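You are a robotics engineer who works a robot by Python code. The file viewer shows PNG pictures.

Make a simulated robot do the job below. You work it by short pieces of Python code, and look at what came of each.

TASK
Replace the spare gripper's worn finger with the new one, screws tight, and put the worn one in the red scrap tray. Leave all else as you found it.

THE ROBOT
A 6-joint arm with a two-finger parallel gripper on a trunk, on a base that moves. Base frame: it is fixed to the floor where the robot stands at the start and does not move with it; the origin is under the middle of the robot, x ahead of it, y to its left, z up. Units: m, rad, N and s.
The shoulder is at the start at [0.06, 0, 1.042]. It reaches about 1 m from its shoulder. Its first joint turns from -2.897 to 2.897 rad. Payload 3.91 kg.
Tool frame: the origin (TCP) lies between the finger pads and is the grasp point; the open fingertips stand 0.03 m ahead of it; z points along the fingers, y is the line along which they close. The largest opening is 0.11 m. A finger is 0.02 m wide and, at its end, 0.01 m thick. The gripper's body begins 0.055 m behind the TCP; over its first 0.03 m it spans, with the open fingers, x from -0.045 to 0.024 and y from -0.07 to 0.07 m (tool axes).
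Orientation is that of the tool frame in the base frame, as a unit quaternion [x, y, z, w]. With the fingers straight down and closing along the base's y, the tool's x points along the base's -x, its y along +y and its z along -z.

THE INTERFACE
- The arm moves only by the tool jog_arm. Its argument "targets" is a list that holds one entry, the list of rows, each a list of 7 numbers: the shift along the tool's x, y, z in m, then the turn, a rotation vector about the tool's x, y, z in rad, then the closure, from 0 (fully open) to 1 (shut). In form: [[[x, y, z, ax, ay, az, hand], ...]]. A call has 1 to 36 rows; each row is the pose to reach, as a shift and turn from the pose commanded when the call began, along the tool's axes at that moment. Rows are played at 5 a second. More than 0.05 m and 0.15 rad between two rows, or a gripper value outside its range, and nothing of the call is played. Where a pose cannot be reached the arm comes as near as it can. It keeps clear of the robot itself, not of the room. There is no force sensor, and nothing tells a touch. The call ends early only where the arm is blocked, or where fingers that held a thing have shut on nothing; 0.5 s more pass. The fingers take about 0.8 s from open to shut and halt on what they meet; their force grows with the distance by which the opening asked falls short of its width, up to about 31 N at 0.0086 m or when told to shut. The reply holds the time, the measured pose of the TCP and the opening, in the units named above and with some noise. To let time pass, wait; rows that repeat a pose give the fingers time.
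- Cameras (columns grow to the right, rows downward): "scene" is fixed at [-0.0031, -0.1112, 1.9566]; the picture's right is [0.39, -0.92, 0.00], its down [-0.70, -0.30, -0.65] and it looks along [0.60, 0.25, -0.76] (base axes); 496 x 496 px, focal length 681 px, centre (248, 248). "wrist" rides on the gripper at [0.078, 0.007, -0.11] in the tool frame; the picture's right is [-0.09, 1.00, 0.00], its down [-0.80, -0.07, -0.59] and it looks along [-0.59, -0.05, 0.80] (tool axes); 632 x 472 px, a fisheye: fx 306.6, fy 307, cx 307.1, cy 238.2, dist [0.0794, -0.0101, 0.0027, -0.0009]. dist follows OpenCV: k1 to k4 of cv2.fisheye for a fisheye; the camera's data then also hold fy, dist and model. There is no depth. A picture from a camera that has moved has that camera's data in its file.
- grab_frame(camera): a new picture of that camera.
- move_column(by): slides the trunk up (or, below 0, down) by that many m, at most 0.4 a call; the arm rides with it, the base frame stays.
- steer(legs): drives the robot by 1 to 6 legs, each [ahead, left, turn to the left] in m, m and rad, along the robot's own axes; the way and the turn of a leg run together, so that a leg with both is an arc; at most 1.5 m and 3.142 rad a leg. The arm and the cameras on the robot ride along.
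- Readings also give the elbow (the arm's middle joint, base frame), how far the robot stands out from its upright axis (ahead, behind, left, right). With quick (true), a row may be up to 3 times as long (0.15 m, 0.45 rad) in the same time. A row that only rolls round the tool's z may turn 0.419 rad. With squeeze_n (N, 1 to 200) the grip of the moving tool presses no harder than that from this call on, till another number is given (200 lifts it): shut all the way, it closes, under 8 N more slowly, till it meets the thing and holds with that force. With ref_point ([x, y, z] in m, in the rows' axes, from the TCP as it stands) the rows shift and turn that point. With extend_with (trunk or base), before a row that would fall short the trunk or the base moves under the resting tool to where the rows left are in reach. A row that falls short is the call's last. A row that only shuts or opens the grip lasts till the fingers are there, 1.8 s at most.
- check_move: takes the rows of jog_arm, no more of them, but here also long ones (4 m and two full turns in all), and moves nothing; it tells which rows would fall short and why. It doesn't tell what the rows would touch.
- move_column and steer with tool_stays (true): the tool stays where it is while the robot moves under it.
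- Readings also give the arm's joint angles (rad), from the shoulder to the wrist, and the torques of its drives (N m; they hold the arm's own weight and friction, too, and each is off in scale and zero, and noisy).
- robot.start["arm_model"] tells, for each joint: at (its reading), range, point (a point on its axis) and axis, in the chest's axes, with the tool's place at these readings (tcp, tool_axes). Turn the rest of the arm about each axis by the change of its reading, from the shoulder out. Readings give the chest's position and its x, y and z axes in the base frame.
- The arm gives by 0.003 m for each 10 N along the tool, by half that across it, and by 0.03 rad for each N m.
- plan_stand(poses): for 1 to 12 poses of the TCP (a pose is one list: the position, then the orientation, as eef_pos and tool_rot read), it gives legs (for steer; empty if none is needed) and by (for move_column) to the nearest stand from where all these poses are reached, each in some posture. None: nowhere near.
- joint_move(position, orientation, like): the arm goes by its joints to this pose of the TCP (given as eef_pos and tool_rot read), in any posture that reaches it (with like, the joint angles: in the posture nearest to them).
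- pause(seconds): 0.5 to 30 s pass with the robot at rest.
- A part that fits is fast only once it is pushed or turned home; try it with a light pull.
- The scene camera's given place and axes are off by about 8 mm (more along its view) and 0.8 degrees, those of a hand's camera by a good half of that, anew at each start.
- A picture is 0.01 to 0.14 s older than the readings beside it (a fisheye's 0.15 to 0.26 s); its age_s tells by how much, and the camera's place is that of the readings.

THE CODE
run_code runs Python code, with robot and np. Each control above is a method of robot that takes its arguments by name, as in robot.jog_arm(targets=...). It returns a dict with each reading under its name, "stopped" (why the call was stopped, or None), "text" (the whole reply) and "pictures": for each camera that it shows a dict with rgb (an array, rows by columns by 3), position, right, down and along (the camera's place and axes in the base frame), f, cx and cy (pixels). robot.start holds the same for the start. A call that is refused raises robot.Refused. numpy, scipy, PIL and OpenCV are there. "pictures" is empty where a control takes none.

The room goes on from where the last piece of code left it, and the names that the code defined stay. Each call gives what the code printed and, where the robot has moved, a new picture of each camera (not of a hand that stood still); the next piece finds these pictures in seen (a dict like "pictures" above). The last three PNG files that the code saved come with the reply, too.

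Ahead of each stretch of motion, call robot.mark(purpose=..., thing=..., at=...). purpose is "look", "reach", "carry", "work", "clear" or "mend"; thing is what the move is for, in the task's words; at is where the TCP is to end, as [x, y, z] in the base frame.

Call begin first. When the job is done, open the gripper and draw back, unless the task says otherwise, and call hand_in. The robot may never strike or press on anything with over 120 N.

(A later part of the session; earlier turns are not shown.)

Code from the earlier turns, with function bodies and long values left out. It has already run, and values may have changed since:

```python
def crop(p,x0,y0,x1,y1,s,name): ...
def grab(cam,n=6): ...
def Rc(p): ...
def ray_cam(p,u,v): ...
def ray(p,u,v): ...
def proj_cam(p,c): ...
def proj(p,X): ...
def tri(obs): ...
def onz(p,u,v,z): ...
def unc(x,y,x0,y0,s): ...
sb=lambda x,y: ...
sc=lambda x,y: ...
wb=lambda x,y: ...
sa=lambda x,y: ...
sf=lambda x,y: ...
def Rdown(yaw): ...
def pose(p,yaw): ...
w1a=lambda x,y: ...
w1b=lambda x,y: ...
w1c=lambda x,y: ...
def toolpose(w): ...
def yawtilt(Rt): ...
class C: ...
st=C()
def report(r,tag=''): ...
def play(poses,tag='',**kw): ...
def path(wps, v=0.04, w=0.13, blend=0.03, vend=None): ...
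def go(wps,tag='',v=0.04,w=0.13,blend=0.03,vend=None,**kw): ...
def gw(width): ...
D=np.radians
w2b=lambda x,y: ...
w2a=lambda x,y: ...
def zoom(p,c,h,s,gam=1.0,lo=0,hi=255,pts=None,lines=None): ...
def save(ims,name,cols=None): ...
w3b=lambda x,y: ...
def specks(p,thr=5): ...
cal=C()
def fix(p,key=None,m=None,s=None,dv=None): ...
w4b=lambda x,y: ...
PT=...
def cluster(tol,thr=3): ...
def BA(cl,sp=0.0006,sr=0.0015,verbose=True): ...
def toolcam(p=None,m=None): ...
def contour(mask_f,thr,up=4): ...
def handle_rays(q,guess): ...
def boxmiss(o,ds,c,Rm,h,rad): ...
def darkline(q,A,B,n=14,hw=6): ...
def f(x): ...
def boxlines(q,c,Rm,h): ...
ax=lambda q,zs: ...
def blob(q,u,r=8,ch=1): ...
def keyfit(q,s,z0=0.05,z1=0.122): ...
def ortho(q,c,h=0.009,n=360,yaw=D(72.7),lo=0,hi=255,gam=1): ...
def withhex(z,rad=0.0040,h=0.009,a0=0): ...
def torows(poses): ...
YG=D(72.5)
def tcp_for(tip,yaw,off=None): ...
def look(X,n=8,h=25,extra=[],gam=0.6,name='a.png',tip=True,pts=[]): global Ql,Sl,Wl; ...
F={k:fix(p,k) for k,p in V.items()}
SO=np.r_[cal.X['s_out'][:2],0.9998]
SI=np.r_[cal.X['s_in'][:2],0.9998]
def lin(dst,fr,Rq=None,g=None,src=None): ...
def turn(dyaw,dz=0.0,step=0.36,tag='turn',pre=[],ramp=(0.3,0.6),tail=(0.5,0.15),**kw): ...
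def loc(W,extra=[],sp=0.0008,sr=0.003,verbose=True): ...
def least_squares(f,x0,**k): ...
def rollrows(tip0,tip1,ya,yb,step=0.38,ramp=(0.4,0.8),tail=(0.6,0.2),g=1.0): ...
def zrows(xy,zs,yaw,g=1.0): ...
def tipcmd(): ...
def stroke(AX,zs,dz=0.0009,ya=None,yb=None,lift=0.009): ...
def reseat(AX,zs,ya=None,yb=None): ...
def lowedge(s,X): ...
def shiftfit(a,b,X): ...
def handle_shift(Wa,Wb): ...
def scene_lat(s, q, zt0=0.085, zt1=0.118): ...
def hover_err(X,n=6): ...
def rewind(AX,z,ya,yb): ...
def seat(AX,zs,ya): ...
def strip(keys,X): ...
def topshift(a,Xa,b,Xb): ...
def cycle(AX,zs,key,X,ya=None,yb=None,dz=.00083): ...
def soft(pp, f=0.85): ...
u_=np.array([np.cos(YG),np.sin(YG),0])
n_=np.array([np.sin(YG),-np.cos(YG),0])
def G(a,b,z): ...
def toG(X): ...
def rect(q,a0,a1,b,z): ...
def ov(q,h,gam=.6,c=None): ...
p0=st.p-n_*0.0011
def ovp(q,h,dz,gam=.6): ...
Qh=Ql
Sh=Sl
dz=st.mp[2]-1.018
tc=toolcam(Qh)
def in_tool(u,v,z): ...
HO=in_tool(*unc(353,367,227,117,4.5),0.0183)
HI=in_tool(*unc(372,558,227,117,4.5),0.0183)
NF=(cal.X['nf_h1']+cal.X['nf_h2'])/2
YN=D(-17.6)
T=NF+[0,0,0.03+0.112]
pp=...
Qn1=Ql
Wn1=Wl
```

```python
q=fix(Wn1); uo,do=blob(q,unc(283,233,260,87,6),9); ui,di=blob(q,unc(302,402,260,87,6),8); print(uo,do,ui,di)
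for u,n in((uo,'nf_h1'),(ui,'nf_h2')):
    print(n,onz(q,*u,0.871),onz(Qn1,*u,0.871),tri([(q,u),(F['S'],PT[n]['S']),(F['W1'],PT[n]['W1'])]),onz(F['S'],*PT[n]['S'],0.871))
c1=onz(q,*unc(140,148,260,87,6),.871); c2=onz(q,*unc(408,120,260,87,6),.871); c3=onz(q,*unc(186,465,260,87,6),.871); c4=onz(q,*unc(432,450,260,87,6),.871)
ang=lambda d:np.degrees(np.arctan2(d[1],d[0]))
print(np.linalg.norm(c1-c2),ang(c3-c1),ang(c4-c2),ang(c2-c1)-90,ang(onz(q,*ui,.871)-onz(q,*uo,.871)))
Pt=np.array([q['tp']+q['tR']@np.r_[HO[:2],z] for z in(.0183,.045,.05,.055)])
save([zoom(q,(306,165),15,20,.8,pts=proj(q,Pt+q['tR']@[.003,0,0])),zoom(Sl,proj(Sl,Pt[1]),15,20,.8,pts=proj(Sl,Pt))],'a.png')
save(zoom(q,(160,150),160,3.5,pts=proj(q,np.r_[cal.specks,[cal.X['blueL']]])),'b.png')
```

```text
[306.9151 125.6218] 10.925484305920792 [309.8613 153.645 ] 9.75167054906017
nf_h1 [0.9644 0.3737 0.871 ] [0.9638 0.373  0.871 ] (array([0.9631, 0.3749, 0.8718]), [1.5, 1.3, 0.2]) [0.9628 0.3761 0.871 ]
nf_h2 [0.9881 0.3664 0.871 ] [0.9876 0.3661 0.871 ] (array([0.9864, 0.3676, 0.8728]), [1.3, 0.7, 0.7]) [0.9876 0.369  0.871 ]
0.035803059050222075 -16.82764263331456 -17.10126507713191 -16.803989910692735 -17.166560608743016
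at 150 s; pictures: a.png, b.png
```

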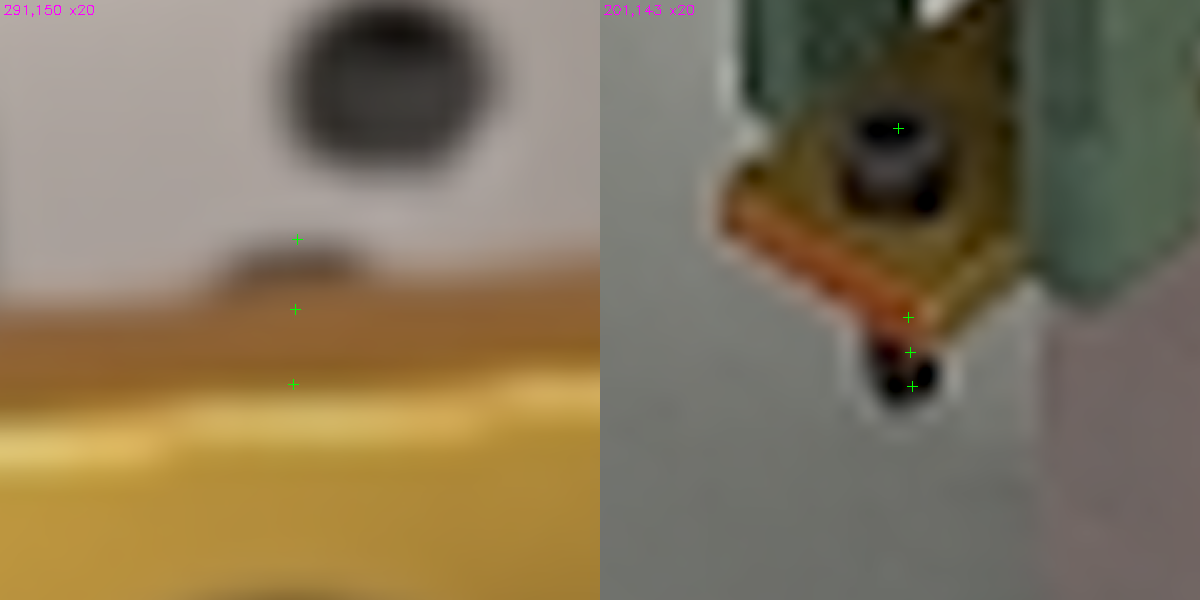

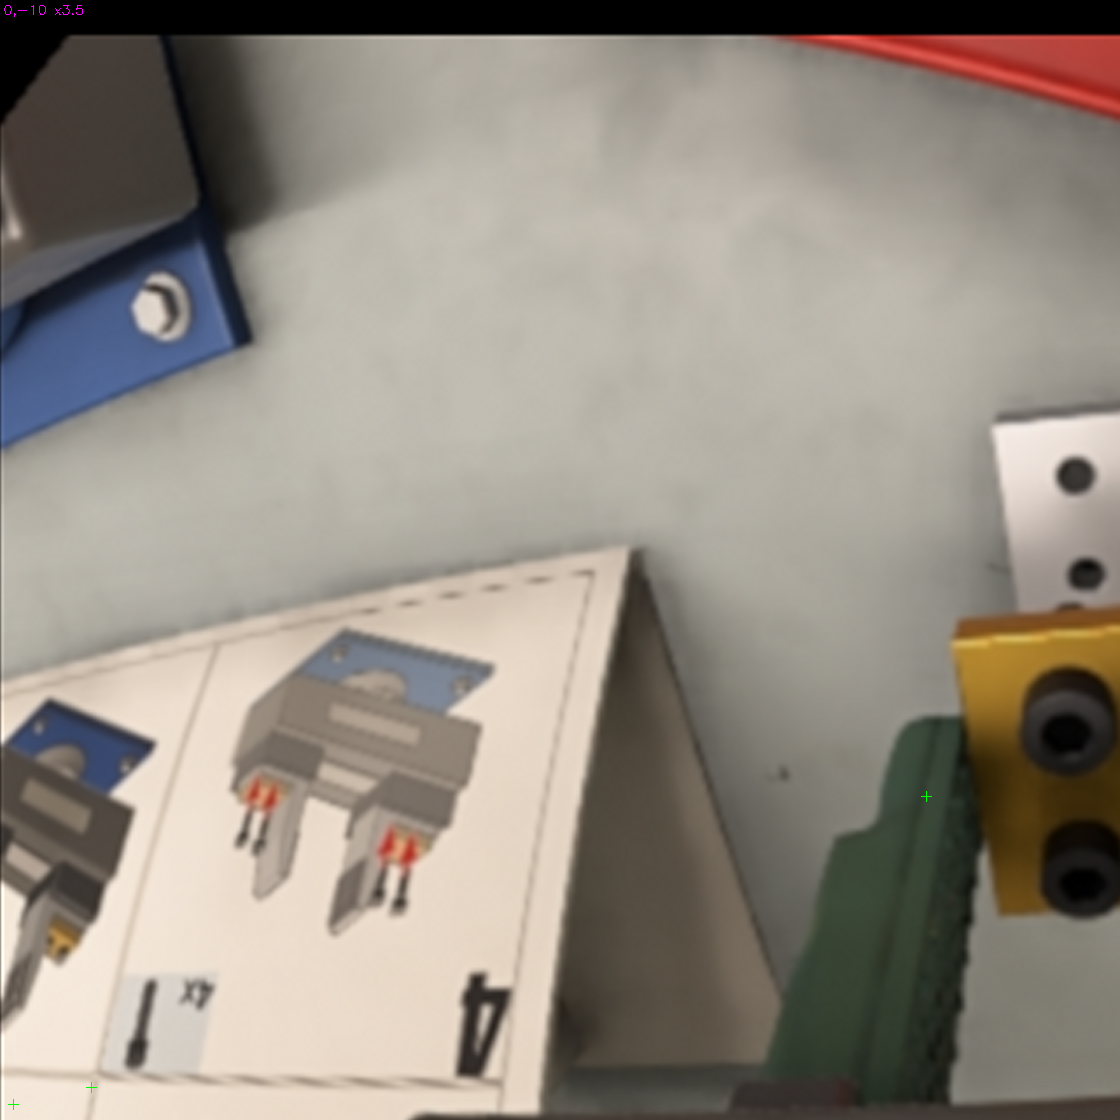

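```python
YN=D(-17.0); T=np.array([0.9753,0.3712,0.9375])
r=play(lin(T,[.12,.32,.55,.75,.9,.975,.997,1],Rq=Rdown(YN)),'near')
Wl=grab('wrist',12); q=fix(Wl); Sl=fix(grab('scene',12)); Qn2=q; Sn2=Sl
def foot_overlay(q,z=0.871):
    # where the foot would be if it lay straight under the held plate
    c=q['tp']+q['tR']@np.r_[(HO+HI)[:2]/2,.054]; c[2]=z; x=q['tR'][:,0].copy(); x[2]=0; y=q['tR'][:,1].copy(); y[2]=0; t=np.linspace(0,2*np.pi,40)
    L=[proj(q,c+x*.0124+.0042*(np.outer(np.cos(t),x)+np.outer(np.sin(t),y))),proj(q,np.array([c+x*a+y*b for a,b in[(0,-.018),(.025,-.018),(.025,0),(.025,.018),(0,.018)]]))]
    return L,c
L,c=foot_overlay(q); print(c)
Pt=np.array([q['tp']+q['tR']@np.r_[HO[:2],z] for z in(.0183,.054,q['tp'][2]-.871)])
save([zoom(q,(306,165),45,8,.8,lines=L),zoom(Sl,proj(Sl,Pt[1]),18,20,.8,pts=proj(Sl,Pt))],'a.png')
```

```text
near t 152.2 stop None | cmd [0.9753 0.3712 0.9375] meas [0.9744 0.3704 0.9359] d(mm) [-0.9 -0.8 -1.6] eef-meas [ 1.6 -0.9  0.3] yaw -17.2 drot(mrad) [-2.6 -0.2 -4.2] w 0.0297
   q [-0.597, 1.066, 0.0, 0.794, -0.003, 1.278, 0.614] tau [-0.64, -31.62, -0.96, -7.47, -1.34, -0.08, 0.11] chestz 1.041
[0.9745 0.3702 0.871 ]
at 152 s; pictures: scene, wrist, a.png
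```

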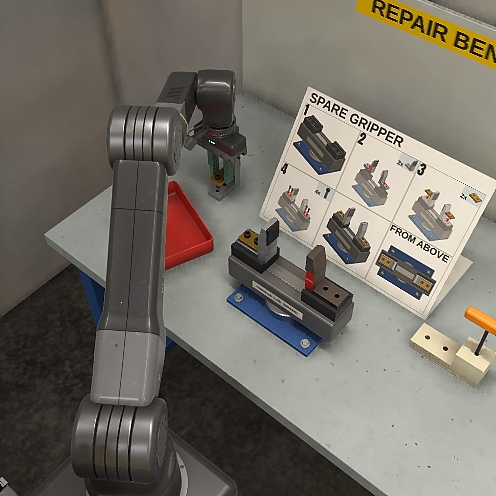

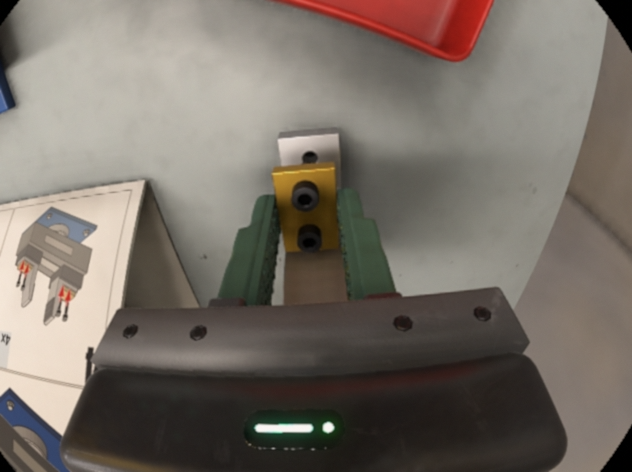

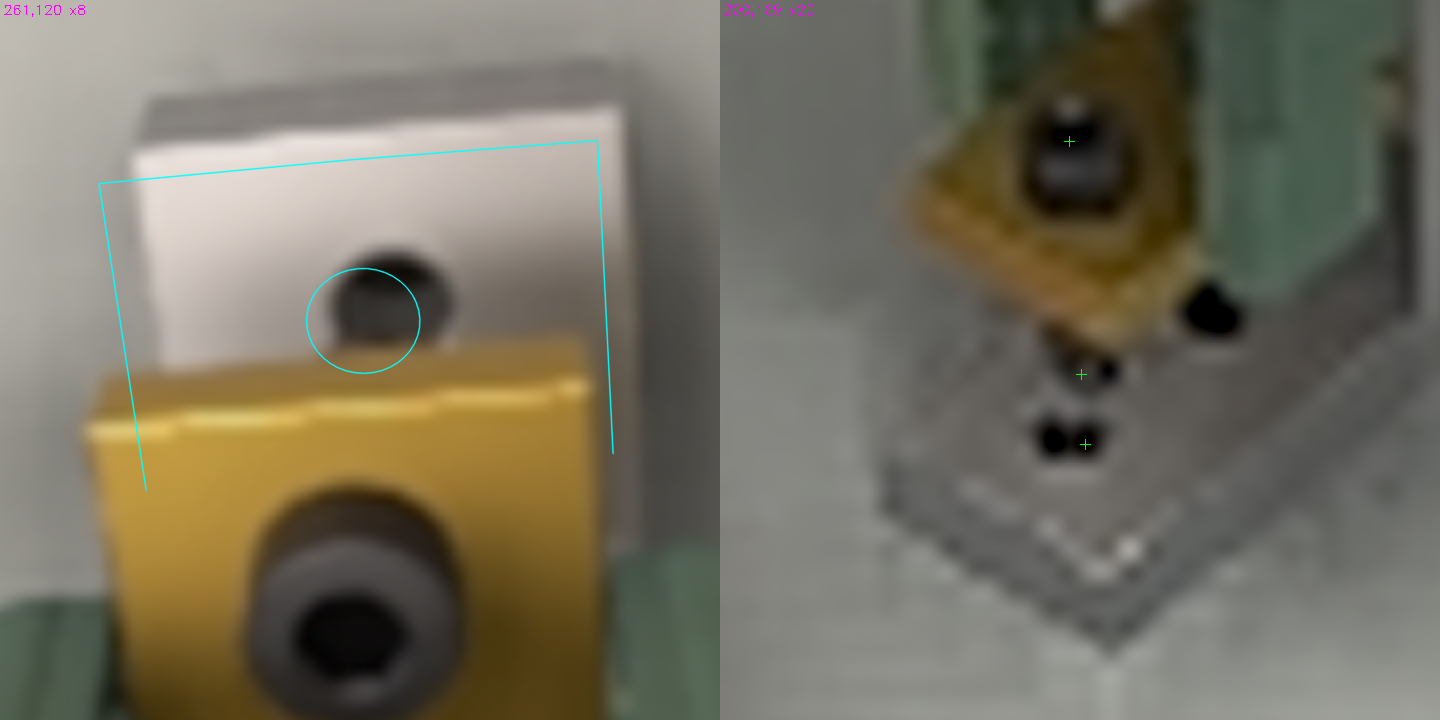

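```python
p0=st.p+[-0.0005,0.0021,0]
r=play([(np.r_[p0[:2],z],st.R,1) for z in(.935,.931,.9275,.9245,.922,.9212)],'start')
Wl=grab('wrist',12); q=fix(Wl); Sl=fix(grab('scene',12))
L,c=foot_overlay(q); print(c)
Pt=np.array([q['tp']+q['tR']@np.r_[HO[:2],z] for z in(.0183,q['tp'][2]-.871)])
save([zoom(q,(306,195),60,6,.8,lines=L,pts=proj(tc,np.array([HO,HI]))),zoom(Sl,proj(Sl,Pt[1]),18,20,.8,pts=proj(Sl,Pt))],'a.png')
```

```text
start t 153.5 stop None | cmd [0.9748 0.3733 0.9212] meas [0.9759 0.3725 0.9222] d(mm) [ 1.1 -0.8  1. ] eef-meas [ 0.5  0.7 -1.7] yaw -17.1 drot(mrad) [-3.  -2.5 -2.1] w 0.0297
   q [-0.6, 1.086, 0.0, 0.801, -0.003, 1.251, 0.618] tau [-0.35, -30.8, -1.09, -7.18, -1.28, -0.06, 0.08] chestz 1.041
[0.9761 0.3722 0.871 ]
at 154 s; pictures: scene, wrist, a.png
```

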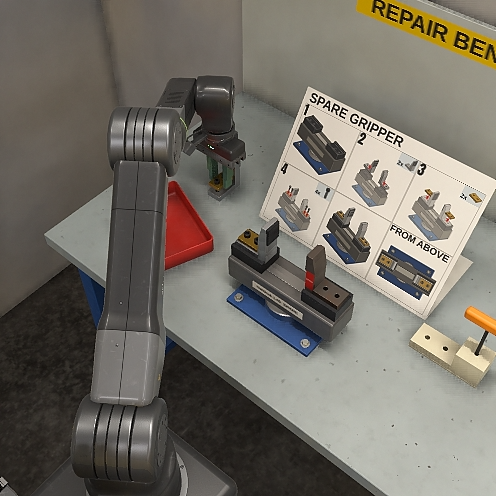

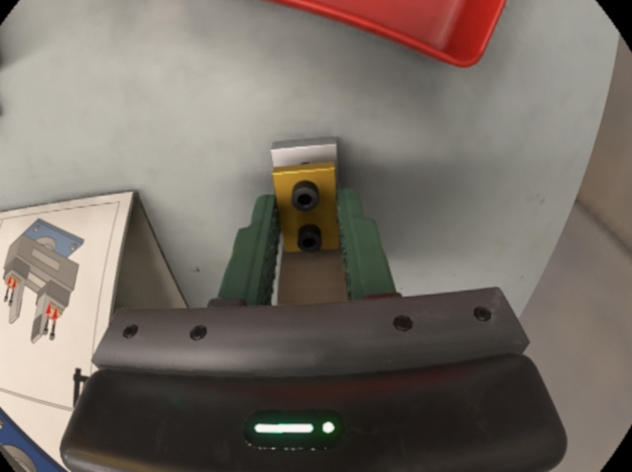

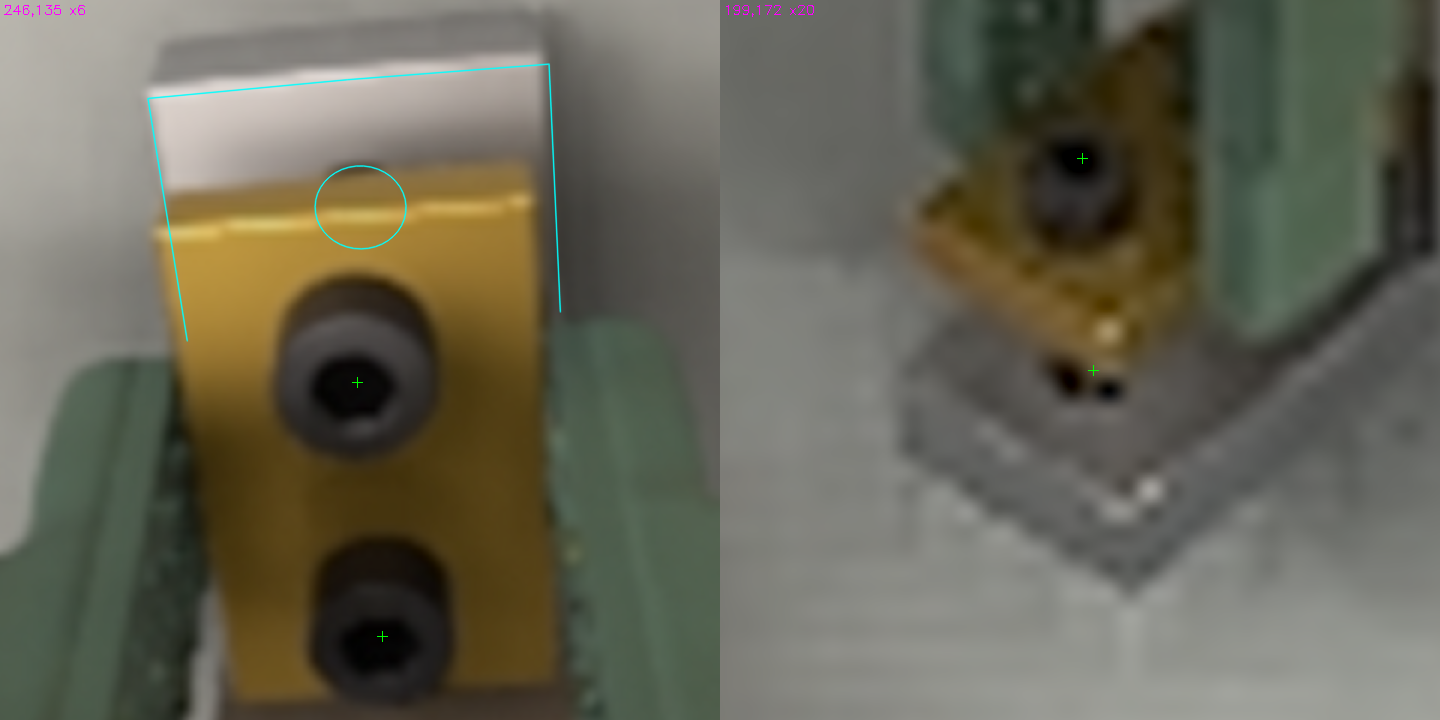

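```python
def heads(W): return [blob(W,proj(tc,H),11)[0]-proj(tc,H) for H in(HO,HI)]
print(heads(Wl))
p0=st.p+[-0.0005,0.0001,0]
r=play([(np.r_[p0[:2],z],st.R,1) for z in(.918,.9145)],'mid')
W=grab('wrist',6); h=heads(W); print(h)
assert max(np.linalg.norm(a) for a in h)<2.5
r=play([(np.r_[p0[:2],z],st.R,1) for z in(.910,.9055,.9025,.901,.9008)],'down')
Wl=grab('wrist',12); q=fix(Wl); Sl=fix(grab('scene',12)); L,c=foot_overlay(q); print(c)
save([zoom(q,(306,215),80,4.5,.8,lines=L,pts=proj(tc,np.array([HO,HI,HO-[0,0,.012],HI-[0,0,.012]]))),zoom(Sl,proj(Sl,c+[0,0,.03]),36,10,.8)],'a.png')
```

```text
[array([-0.9549,  1.2372]), array([-0.8582,  1.3724])]
mid t 154.3 stop None | cmd [0.9743 0.3734 0.9145] meas [0.9758 0.3733 0.9134] d(mm) [ 1.5 -0.1 -1.1] eef-meas [0.4 0.5 0.1] yaw -17.1 drot(mrad) [-2.5 -2.3 -2.3] w 0.0297
   q [-0.6, 1.093, 0.0, 0.808, -0.003, 1.237, 0.618] tau [-0.28, -31.63, -0.77, -7.06, -1.22, -0.11, 0.04] chestz 1.041
[array([-0.9319,  1.2366]), array([-0.9347,  1.5948])]
down t 155.4 stop None | cmd [0.9743 0.3734 0.9008] meas [0.9744 0.3711 0.9051] d(mm) [ 0.1 -2.3  4.3] eef-meas [1.7 1.9 0.2] yaw -17.2 drot(mrad) [-1.  -0.2 -3.4] w 0.0297
   q [-0.6, 1.108, 0.0, 0.806, -0.002, 1.227, 0.616] tau [-1.03, -23.99, -1.08, -4.72, -0.67, -0.81, 0.11] chestz 1.0426
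[0.9744 0.371  0.871 ]
at 155 s; pictures: scene, wrist, a.png
```

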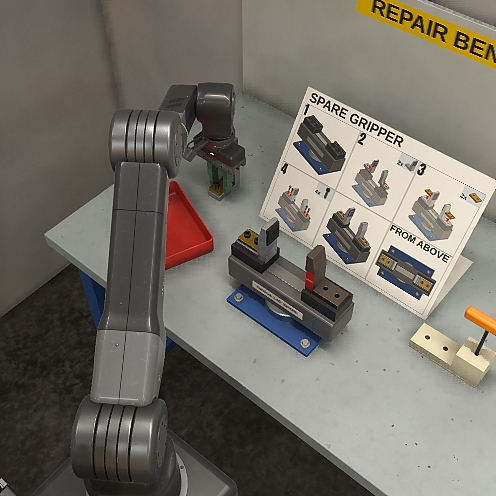

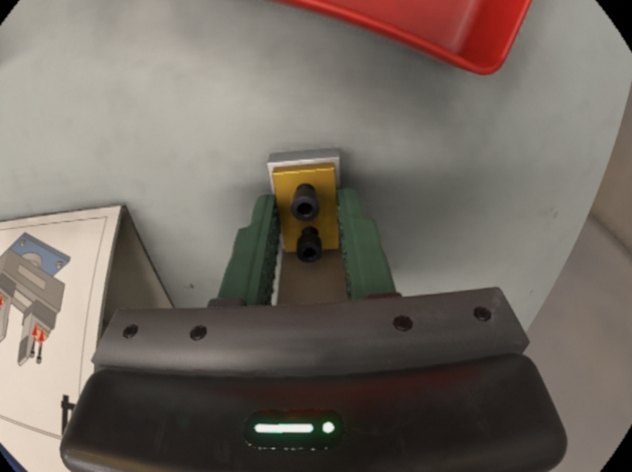

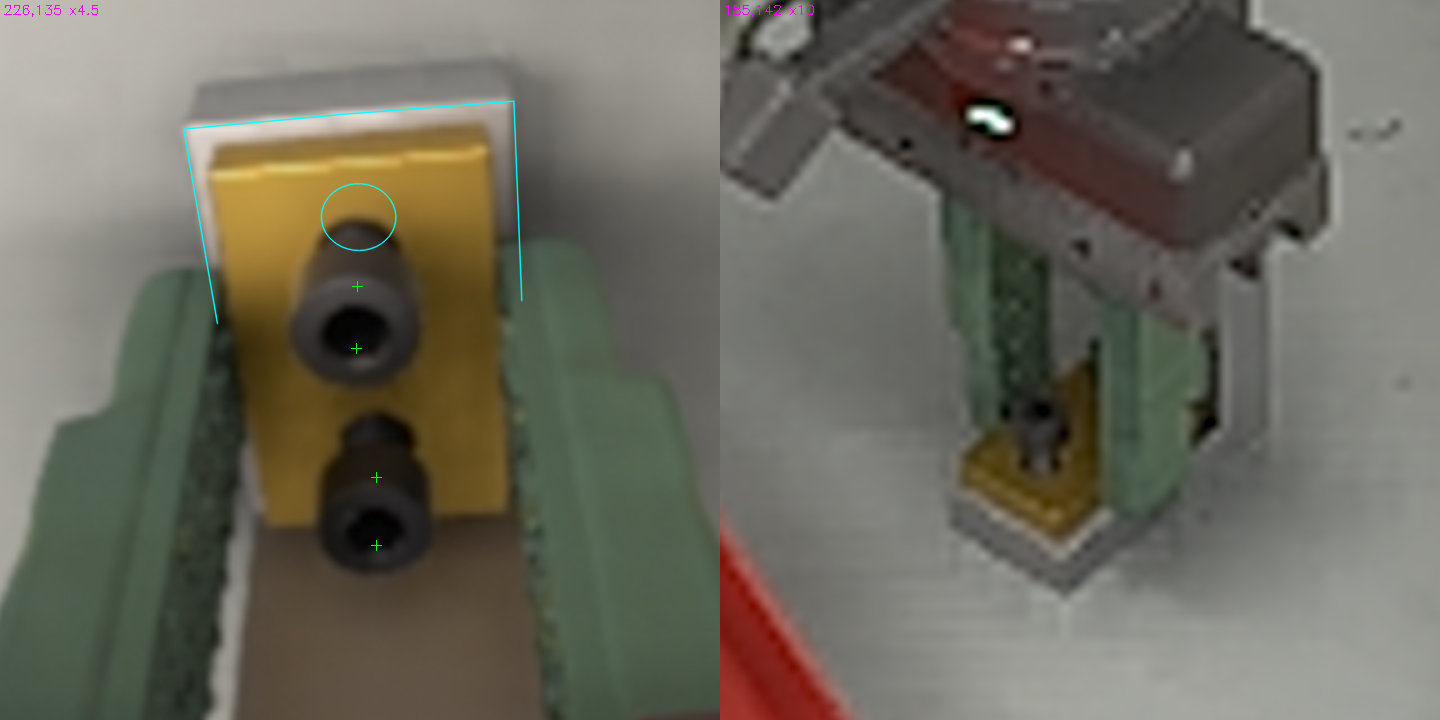

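```python
NFp=st.p.copy()
robot.mark(purpose='clear',thing='clamp plate',at=[0.968,0.368,1.0])
r=play([(st.p+[0,0,0.003],st.R,1.0),(st.p+[0,0,0.003],st.R,gw(0.05))],'release',squeeze_n=200)
T=G(0.036,0,1.032)+[0.0008,0.0013,0]
robot.mark(purpose='reach',thing='worn finger',at=T.tolist())
pp=soft(path([([0.970,0.372,1.0],Rdown(YN),gw(0.05)),(G(0.27,0.09,1.12),Rdown(D(15)),gw(0.056)),(T+[0.002,0.004,0.088],Rdown(YG),gw(0.056)),(T,Rdown(YG),gw(0.056))],blend=0.03,vend=0.22))
print(len(pp),[toG(p[0]) for p in pp[-9:]])
r=play(pp,'atworn')
look(G(0.0,0,.988),12,h=80,tip=False,pts=[G(-.0124,0,.9878),G(.0124,0,.9878)]); Qw=Ql
save(zoom(Sl,proj(Sl,NF+[0,0,.03]),36,14,.8),'b.png')
```

```text
release t 156.6 stop None | cmd [0.9743 0.3734 0.9038] meas [0.9747 0.3725 0.9046] d(mm) [ 0.4 -0.9  0.8] eef-meas [-1.   1.5 -2.3] yaw -17.1 drot(mrad) [-1.6  0.5 -1.5] w 0.0496
   q [-0.6, 1.107, 0.0, 0.813, -0.002, 1.222, 0.618] tau [-0.53, -30.88, -1.15, -7.27, -1.22, 0.03, 0.12] chestz 1.0419
21 [array([ 127.1,   34.3, 1120. ]), array([  98.2,   23. , 1120. ]), array([  69.3,   11.7, 1120. ]), array([  46.9,    3.1, 1110.5]), array([  40.1,    0.8, 1083.6]), array([  38.8,    0.6, 1057.8]), array([  37.9,    0.4, 1040.6]), array([  37.5,    0.4, 1033.3]), array([  37.5,    0.4, 1032. ])]
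atworn t 161.8 stop None | cmd [0.7194 0.0693 1.032 ] meas [0.7195 0.0674 1.0312] d(mm) [ 0.1 -1.9 -0.8] eef-meas [0.8 0.3 0.1] yaw 72.4 drot(mrad) [ 0.2 -0.4 -1.6] w 0.0556
   q [-0.079, 0.454, 0.0, 1.607, 0.0, 1.077, -1.47] tau [-0.62, -17.42, -0.89, -6.06, -1.24, -0.06, 0.08] chestz 1.0426
   loc n 6 err 0.12 dv [-0.2 -0.9  0.6 -1.   0.5  0.4] tcp [0.7193 0.0664 1.0318] -cmd [-0.1 -2.9 -0.2] zaxis [-0.1 -0.8] yaw 72.4
at 162 s; pictures: scene, wrist, a.png, b.png
```

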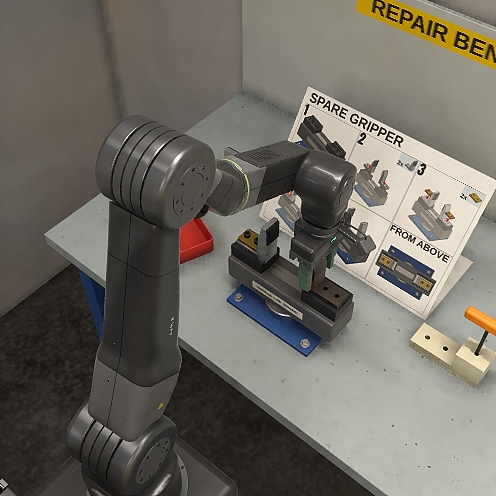

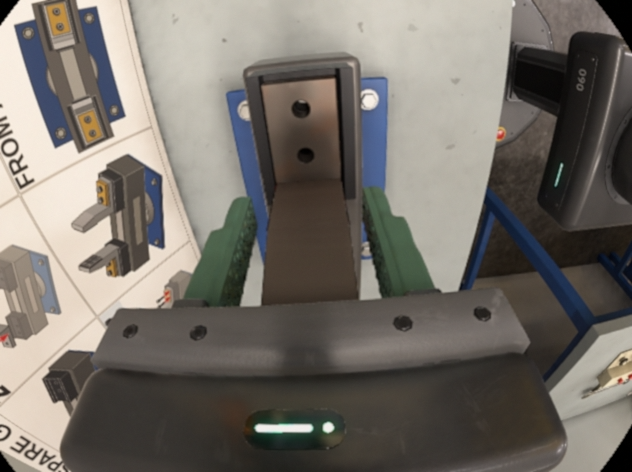

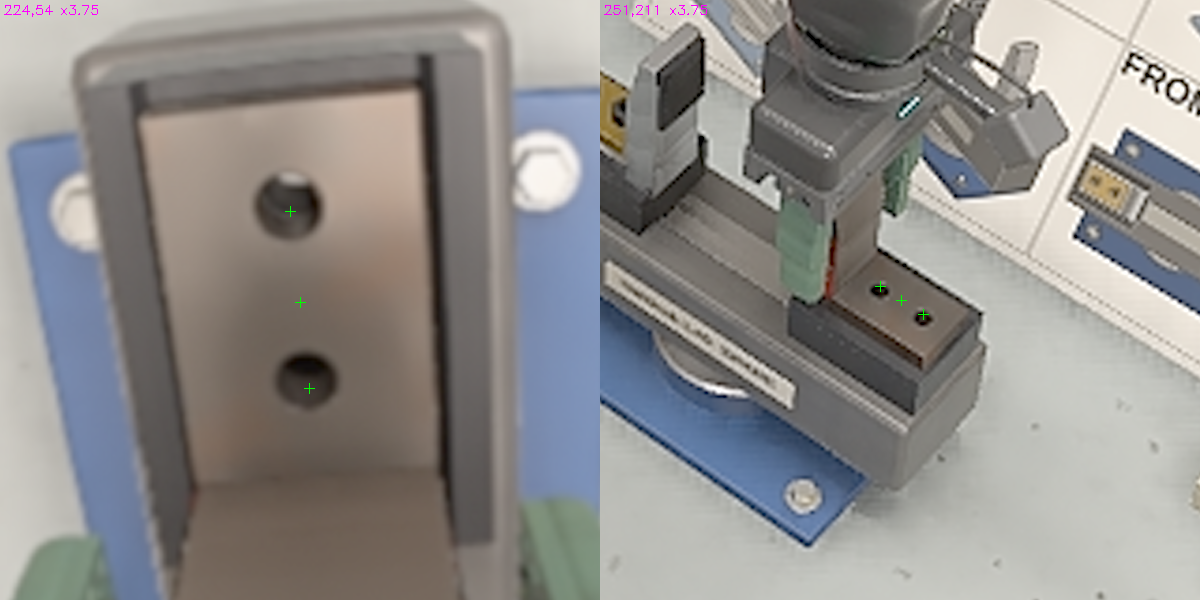

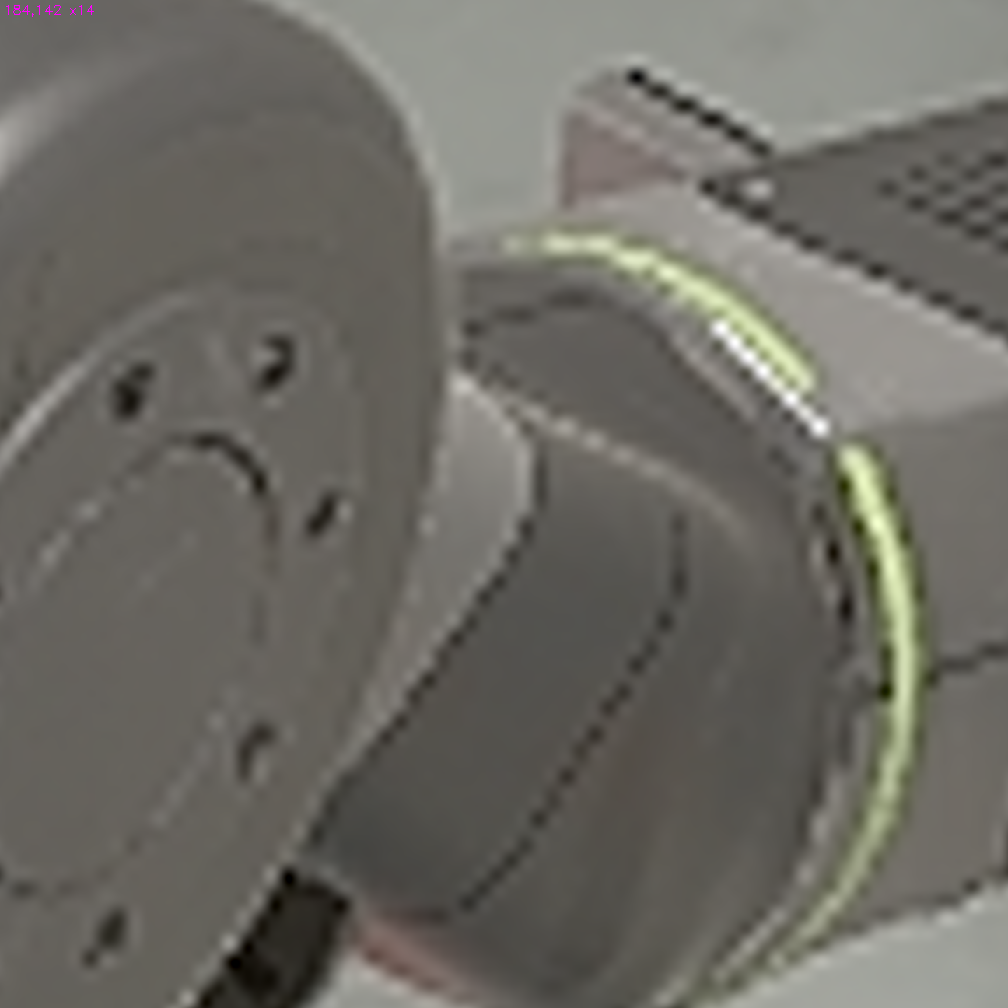

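```python
for a,b in[(sa(97,503),(393,88)),(sa(522,355),(352,185)),(sa(793,758),(215,146)),(sa(340,942),(237,38))]: print(tri([(F['S'],a),(F['W1'],b)]))
r=play([(st.p-n_*0.0005,st.R,1.0)],'grip')
assert 0.028<r['grip_width']<0.04
robot.mark(purpose='carry',thing='worn finger to the red scrap tray',at=[0.83,0.45,0.92])
T=G(0.045,-0.052,1.085)
r=play(soft(path([(st.p+[0,0,0.03],st.R,1),(T,st.R,1)],v=0.025,blend=0.015)),'lifted')
look(G(0.0,0,.976),12,h=70,tip=False,pts=[G(-.0124,0,.976),G(.0124,0,.976)],gam=.55); Qj=Ql; Sj=Sl
save(zoom(Sl,proj(Sl,G(0,0,.976)),30,16,.55),'b.png')
```

```text
(array([0.8197, 0.5557, 0.8995]), [0.8, 0.8])
(array([0.9334, 0.4671, 0.8939]), [0.8, 0.8])
(array([0.8082, 0.3149, 0.8977]), [1.5, 1.5])
(array([0.6968, 0.4047, 0.897 ]), [0.2, 0.2])
grip t 163.2 stop None | cmd [0.7189 0.0694 1.032 ] meas [0.7189 0.0675 1.0318] d(mm) [-0.  -1.9 -0.2] eef-meas [ 0.6  1.4 -1.9] yaw 72.4 drot(mrad) [ 1.7  3.8 -2.5] w 0.036
   q [-0.08, 0.456, 0.0, 1.606, 0.0, 1.084, -1.466] tau [-0.63, -16.77, -0.73, -6.85, -1.13, -0.51, 0.09] chestz 1.0426
lifted t 164.9 stop None | cmd [0.6717 0.0922 1.085 ] meas [0.6707 0.0912 1.0841] d(mm) [-1.  -0.9 -0.9] eef-meas [ 0.4  1.1 -1. ] yaw 72.4 drot(mrad) [ 1.2  2.  -2.5] w 0.036
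   q [-0.113, 0.274, 0.0, 1.677, 0.0, 1.19, -1.435] tau [-0.15, -14.75, -0.85, -7.29, -1.32, -0.06, 0.07] chestz 1.0426
   loc n 6 err 0.08 dv [ 0.6 -0.4  0.7 -1.6 -0.9  1. ] tcp [0.6713 0.0909 1.0848] -cmd [-0.4 -1.3 -0.2] zaxis [-1.1 -0.3] yaw 72.4
at 165 s; pictures: scene, wrist, a.png, b.png
```

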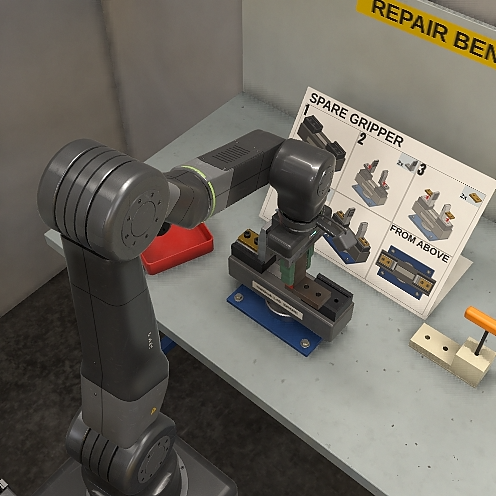

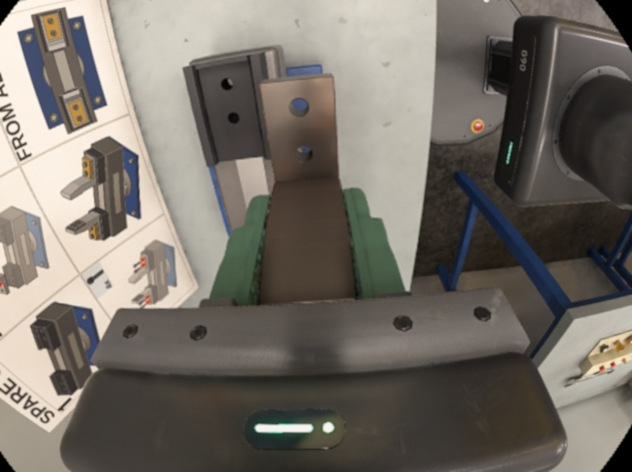

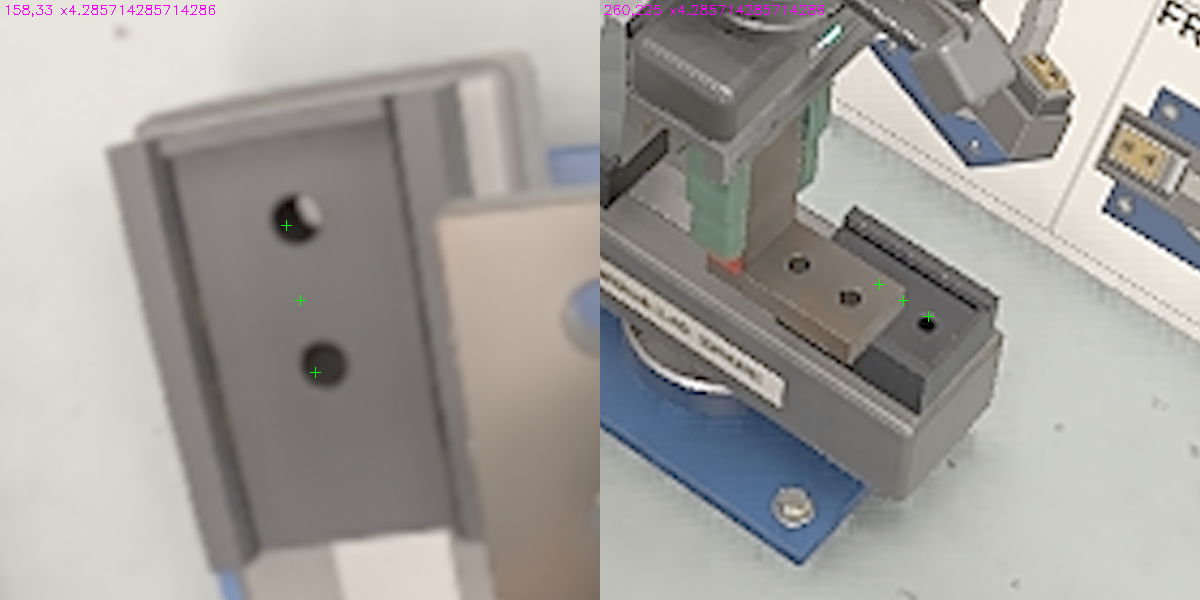

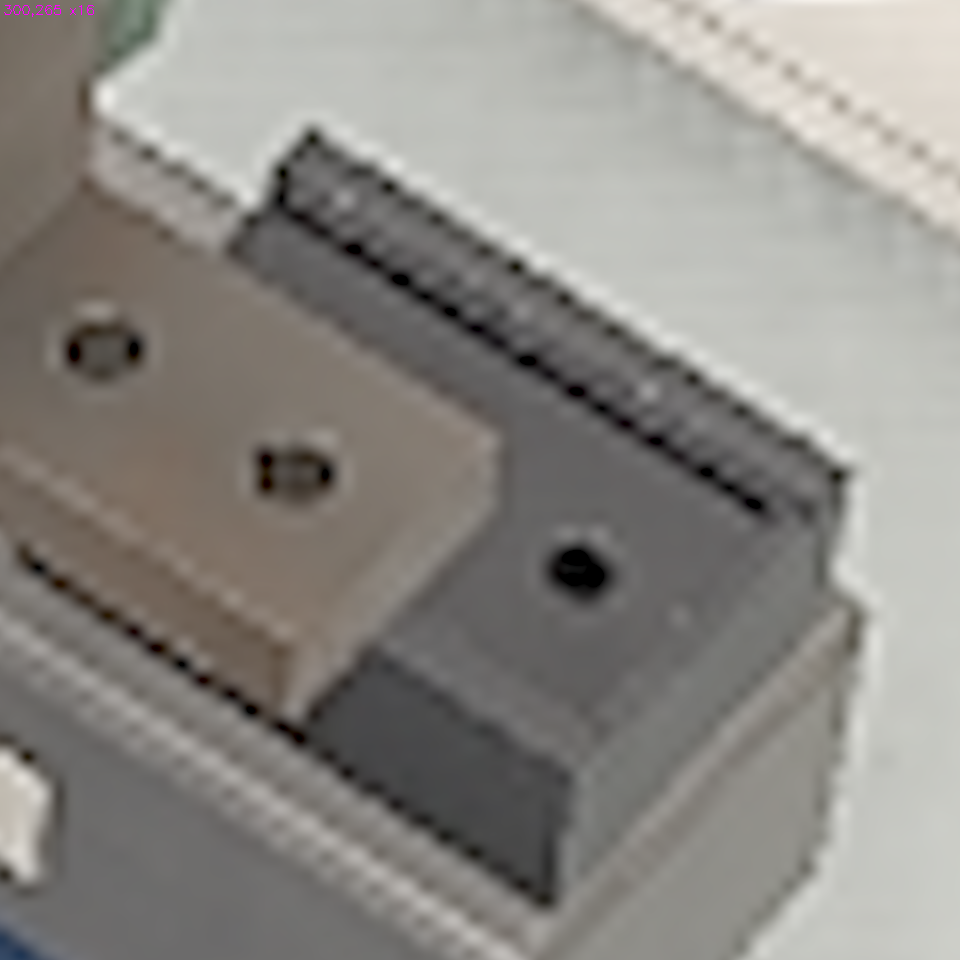

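```python
uo,do=blob(Qj,unc(297,219,158,33,4.2857),9); ui,di=blob(Qj,unc(323,364,158,33,4.2857),9); usj,_=blob(Sj,proj(Sj,G(-.0124,0,.971)),4)
print(di,toG(tri([(Qj,unc(297,219,158,33,4.2857)),(Sj,usj)])[0]),toG(onz(Qj,*ui,.9715)))
yt=D(20); TR=np.array([0.8145,0.4356,0.9245]); T=TR-Rdown(yt).apply([0.022,0,0])
pp=soft(path([(G(0.15,-0.078,1.10),Rdown(D(68)),1),(G(0.30,-0.06,1.085),Rdown(D(48)),1),(T+[0,0,0.085],Rdown(yt+D(3)),1),(T,Rdown(yt),1)],v=0.038,blend=0.03,vend=0.18))
r=play(pp,'intray')
```

```text
11.080976427887448 [-12.4  -0.3 970. ] [ 12.3  -0.5 971.5]
intray t 168.7 stop None | cmd [0.8352 0.4431 0.9245] meas [0.8357 0.4427 0.9247] d(mm) [ 0.6 -0.4  0.2] eef-meas [-0.   0.3 -1.8] yaw 20.0 drot(mrad) [-4.3  2.3 -0.1] w 0.036
   q [-0.792, 0.857, 0.0, 1.267, -0.003, 1.019, 0.159] tau [-0.01, -25.46, -0.95, -6.18, -1.04, -0.09, 0.05] chestz 1.0425
at 169 s; pictures: scene, wrist
```

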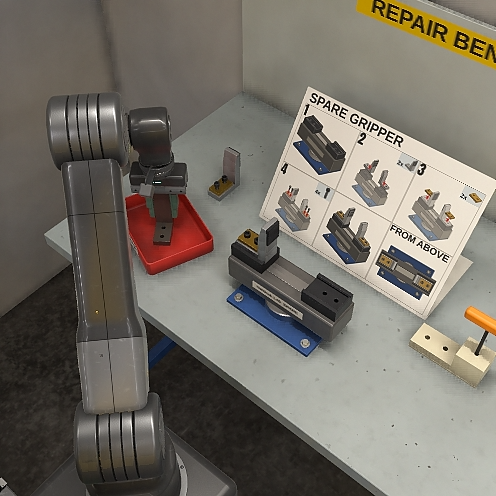

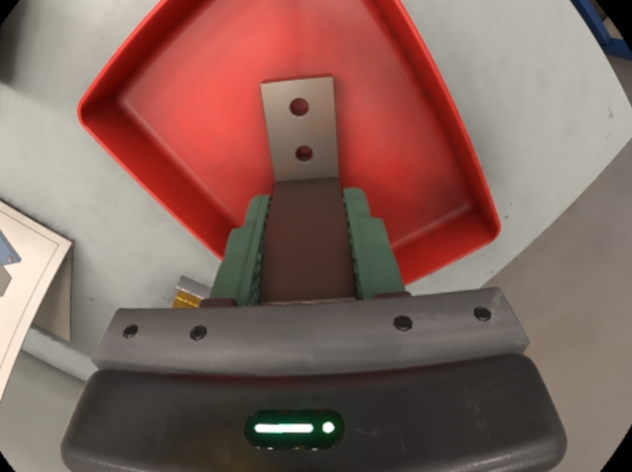

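```python
r=play(lin(st.p-[0,0,0.003],[.7,1]),'touch')
robot.mark(purpose='clear',thing='worn finger',at=(st.p+[0,0,.08]).tolist())
r=play([(st.p,st.R,gw(0.056))],'release')
un=np.array([np.cos(YN),np.sin(YN),0]); T=np.array([0.9746,0.3728,0.9205])+un*0.0355
robot.mark(purpose='reach',thing='new finger',at=T.tolist())
pp=soft(path([(st.p+[0.004,0,0.082],Rdown(yt-D(2)),gw(0.056)),(T-un*0.02+[0,0,0.082],Rdown(YN),gw(0.056)),(T,Rdown(YN),gw(0.056))],blend=0.028,vend=0.2))
print([p[0] for p in pp]); print(robot.check_move(targets=[torows(pp)])['text'])
r=play(pp,'atnew')
Wl=grab('wrist',8); q=fix(Wl); Sl=fix(grab('scene',8))
def toolrect(z,x0=0.0105,x1=0.0605,b=.018): return proj(tc,np.concatenate([np.linspace([x0,-b,z],[x1,-b,z],5),np.linspace([x1,-b,z],[x1,b,z],5),np.linspace([x1,b,z],[x0,b,z],5)]))
save([zoom(q,(306,180),120,3,.8,lines=[toolrect(q['tp'][2]-.875)]),zoom(Sl,(195,200),72,5,.8)],'a.png')
```

```text
touch t 169.1 stop None | cmd [0.8352 0.4431 0.9215] meas [0.8361 0.4419 0.9246] d(mm) [ 0.9 -1.2  3.1] eef-meas [-0.3  1.1 -1.8] yaw 20.2 drot(mrad) [-2.   1.4  2.9] w 0.036
   q [-0.791, 0.86, 0.0, 1.265, -0.002, 1.019, 0.155] tau [-0.88, -21.95, -0.87, -5.36, -0.92, -0.29, 0.12] chestz 1.0426
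release t 170.9 stop None | cmd [0.8352 0.4431 0.9215] meas [0.8351 0.4401 0.9197] d(mm) [-0.1 -3.  -1.8] eef-meas [ 0.8  2.3 -0.3] yaw 20.1 drot(mrad) [-3.6  4.2  2.6] w 0.0557
   q [-0.789, 0.864, 0.0, 1.269, -0.002, 1.014, 0.155] tau [-0.06, -25.96, -0.85, -5.65, -1.08, -0.08, 0.02] chestz 1.0424
[array([0.8359, 0.4431, 0.9369]), array([0.8374, 0.4431, 0.9677]), array([0.8463, 0.4394, 0.9969]), array([0.8721, 0.4267, 1.0033]), array([0.9029, 0.4114, 1.0031]), array([0.9337, 0.396 , 1.0029]), array([0.9645, 0.3807, 1.0027]), array([0.9885, 0.3693, 0.991 ]), array([0.9981, 0.3656, 0.9654]), array([1.0033, 0.364 , 0.943 ]), array([1.0068, 0.363 , 0.928 ]), array([1.0083, 0.3625, 0.9216]), array([1.0085, 0.3624, 0.9205])]
every row is in reach
atnew t 173.7 stop None | cmd [1.0085 0.3624 0.9205] meas [1.0096 0.3605 0.9205] d(mm) [ 1.  -1.9  0. ] eef-meas [-0.1  1.1 -2.2] yaw -17.1 drot(mrad) [-2.6  0.4 -1. ] w 0.0557
   q [-0.571, 1.168, 0.0, 0.634, -0.003, 1.339, 0.585] tau [-0.87, -32.45, -1.02, -7.34, -1.31, -0.12, 0.11] chestz 1.0418
at 174 s; pictures: scene, wrist, a.png
```

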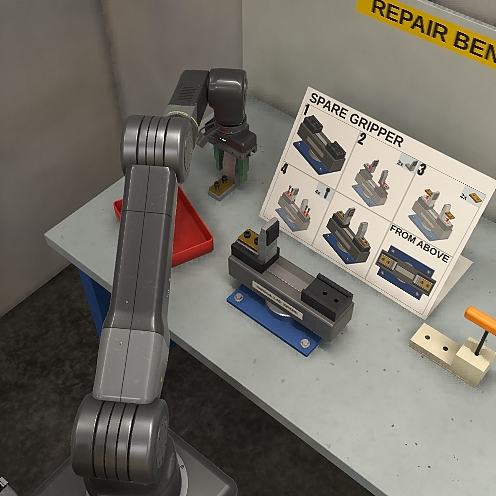

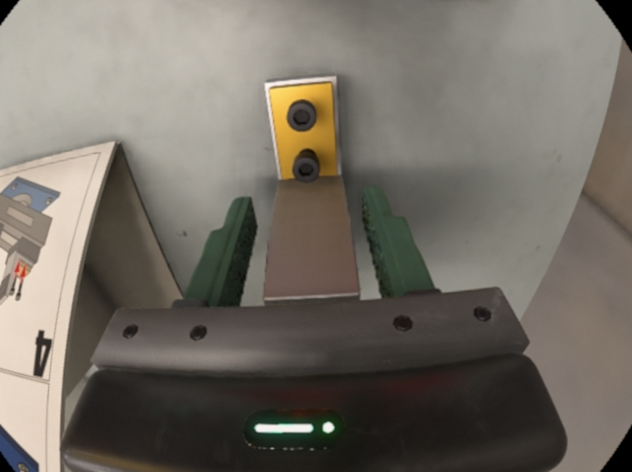

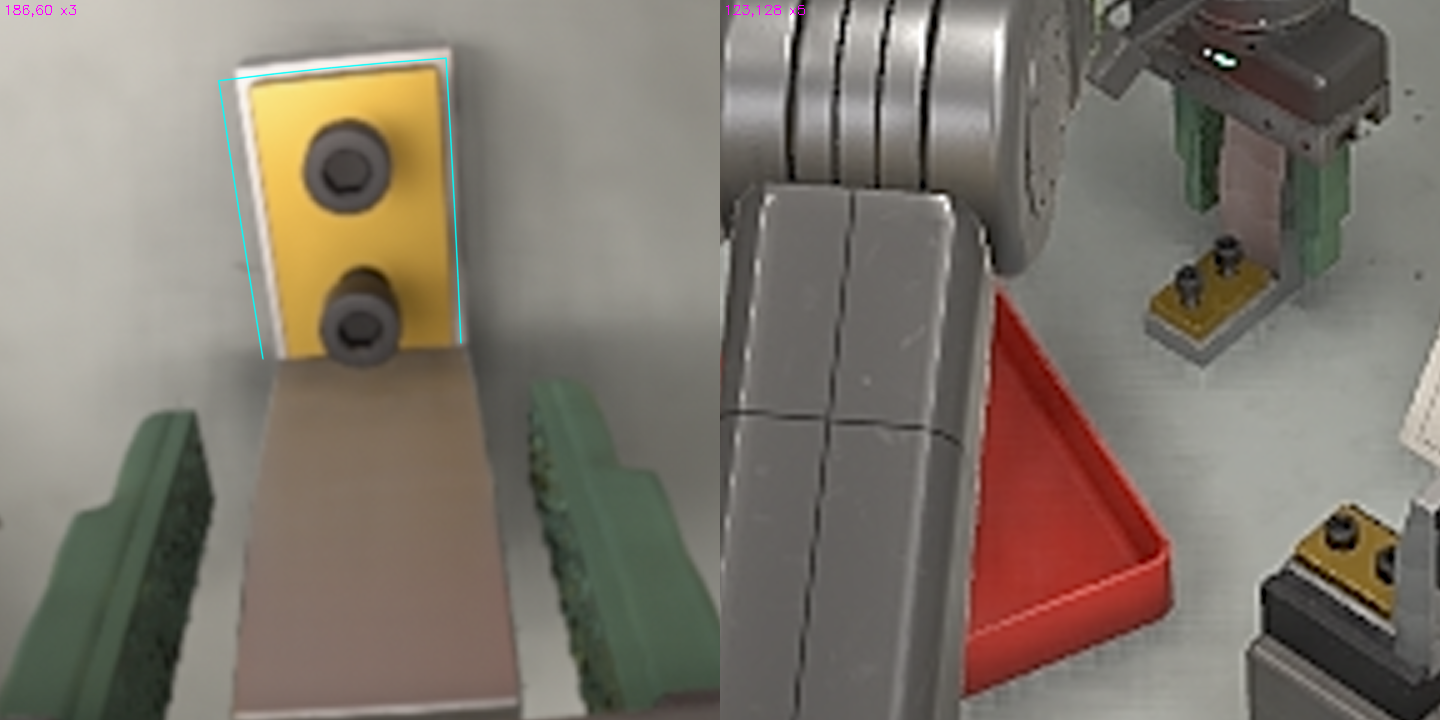

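```python
p1=st.p+st.R.apply([0.0012,0.0016,0])
r=play([(p1,st.R,gw(0.046)),(p1,st.R,1.0)],'grip')
assert 0.032<r['grip_width']<0.039
Wg=grab('wrist',6)
T=G(0.0357,0,1.049)+[0.0005,0.0015,0]
robot.mark(purpose='carry',thing='new finger to the jaw',at=(T-[0,0,0.017]).tolist())
pp=soft(path([([1.003,0.363,0.99],Rdown(YN),1),(G(0.27,0.13,1.10),Rdown(D(12)),1),(G(0.085,0.06,1.10),Rdown(D(64)),1),(T+[0,0,0.03],Rdown(YG),1),(T,Rdown(YG),1)],v=0.03,blend=0.025,vend=0.15),0.88)
print(len(pp))
r=play(pp,'overjaw')
look(G(0.0,0,.971),12,h=80,tip=False,pts=[G(-.0124,0,.971),G(.0124,0,.971)],gam=.6); Qa=Ql; Sa=Sl
save([zoom(Ql,(303,125),80,8,.6)],'a.png'); save([zoom(Sl,proj(Sl,G(0.01,0,.99)),36,14,.6),zoom(Wg,(303,125),80,6,.6)],'b.png')
```

```text
grip t 174.8 stop None | cmd [1.0079 0.3643 0.9205] meas [1.0075 0.3617 0.9188] d(mm) [-0.3 -2.6 -1.7] eef-meas [3.5 1.3 0.8] yaw -16.9 drot(mrad) [-2.9  3.2  1. ] w 0.0359
   q [-0.574, 1.168, 0.0, 0.634, -0.003, 1.342, 0.586] tau [-0.44, -31.77, -1.41, -7.27, -1.14, -0.02, 0.07] chestz 1.0418
24
overjaw t 180.6 stop None | cmd [0.719  0.0692 1.049 ] meas [0.7189 0.0683 1.0481] d(mm) [-0.1 -0.8 -0.9] eef-meas [ 0.8 -0.   0.1] yaw 72.4 drot(mrad) [ 0.1  1.6 -2. ] w 0.0359
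   q [-0.08, 0.429, 0.0, 1.588, -0.002, 1.124, -1.466] tau [-0.64, -19.25, -0.87, -7.2, -1.49, 0.1, 0.09] chestz 1.0414
   loc n 6 err 0.08 dv [-0.2 -1.4  0.4 -0.6  0.3 -0.3] tcp [0.7187 0.067  1.0485] -cmd [-0.3 -2.2 -0.5] zaxis [-1.9 -0.5] yaw 72.4
at 181 s; pictures: scene, wrist, a.png
```

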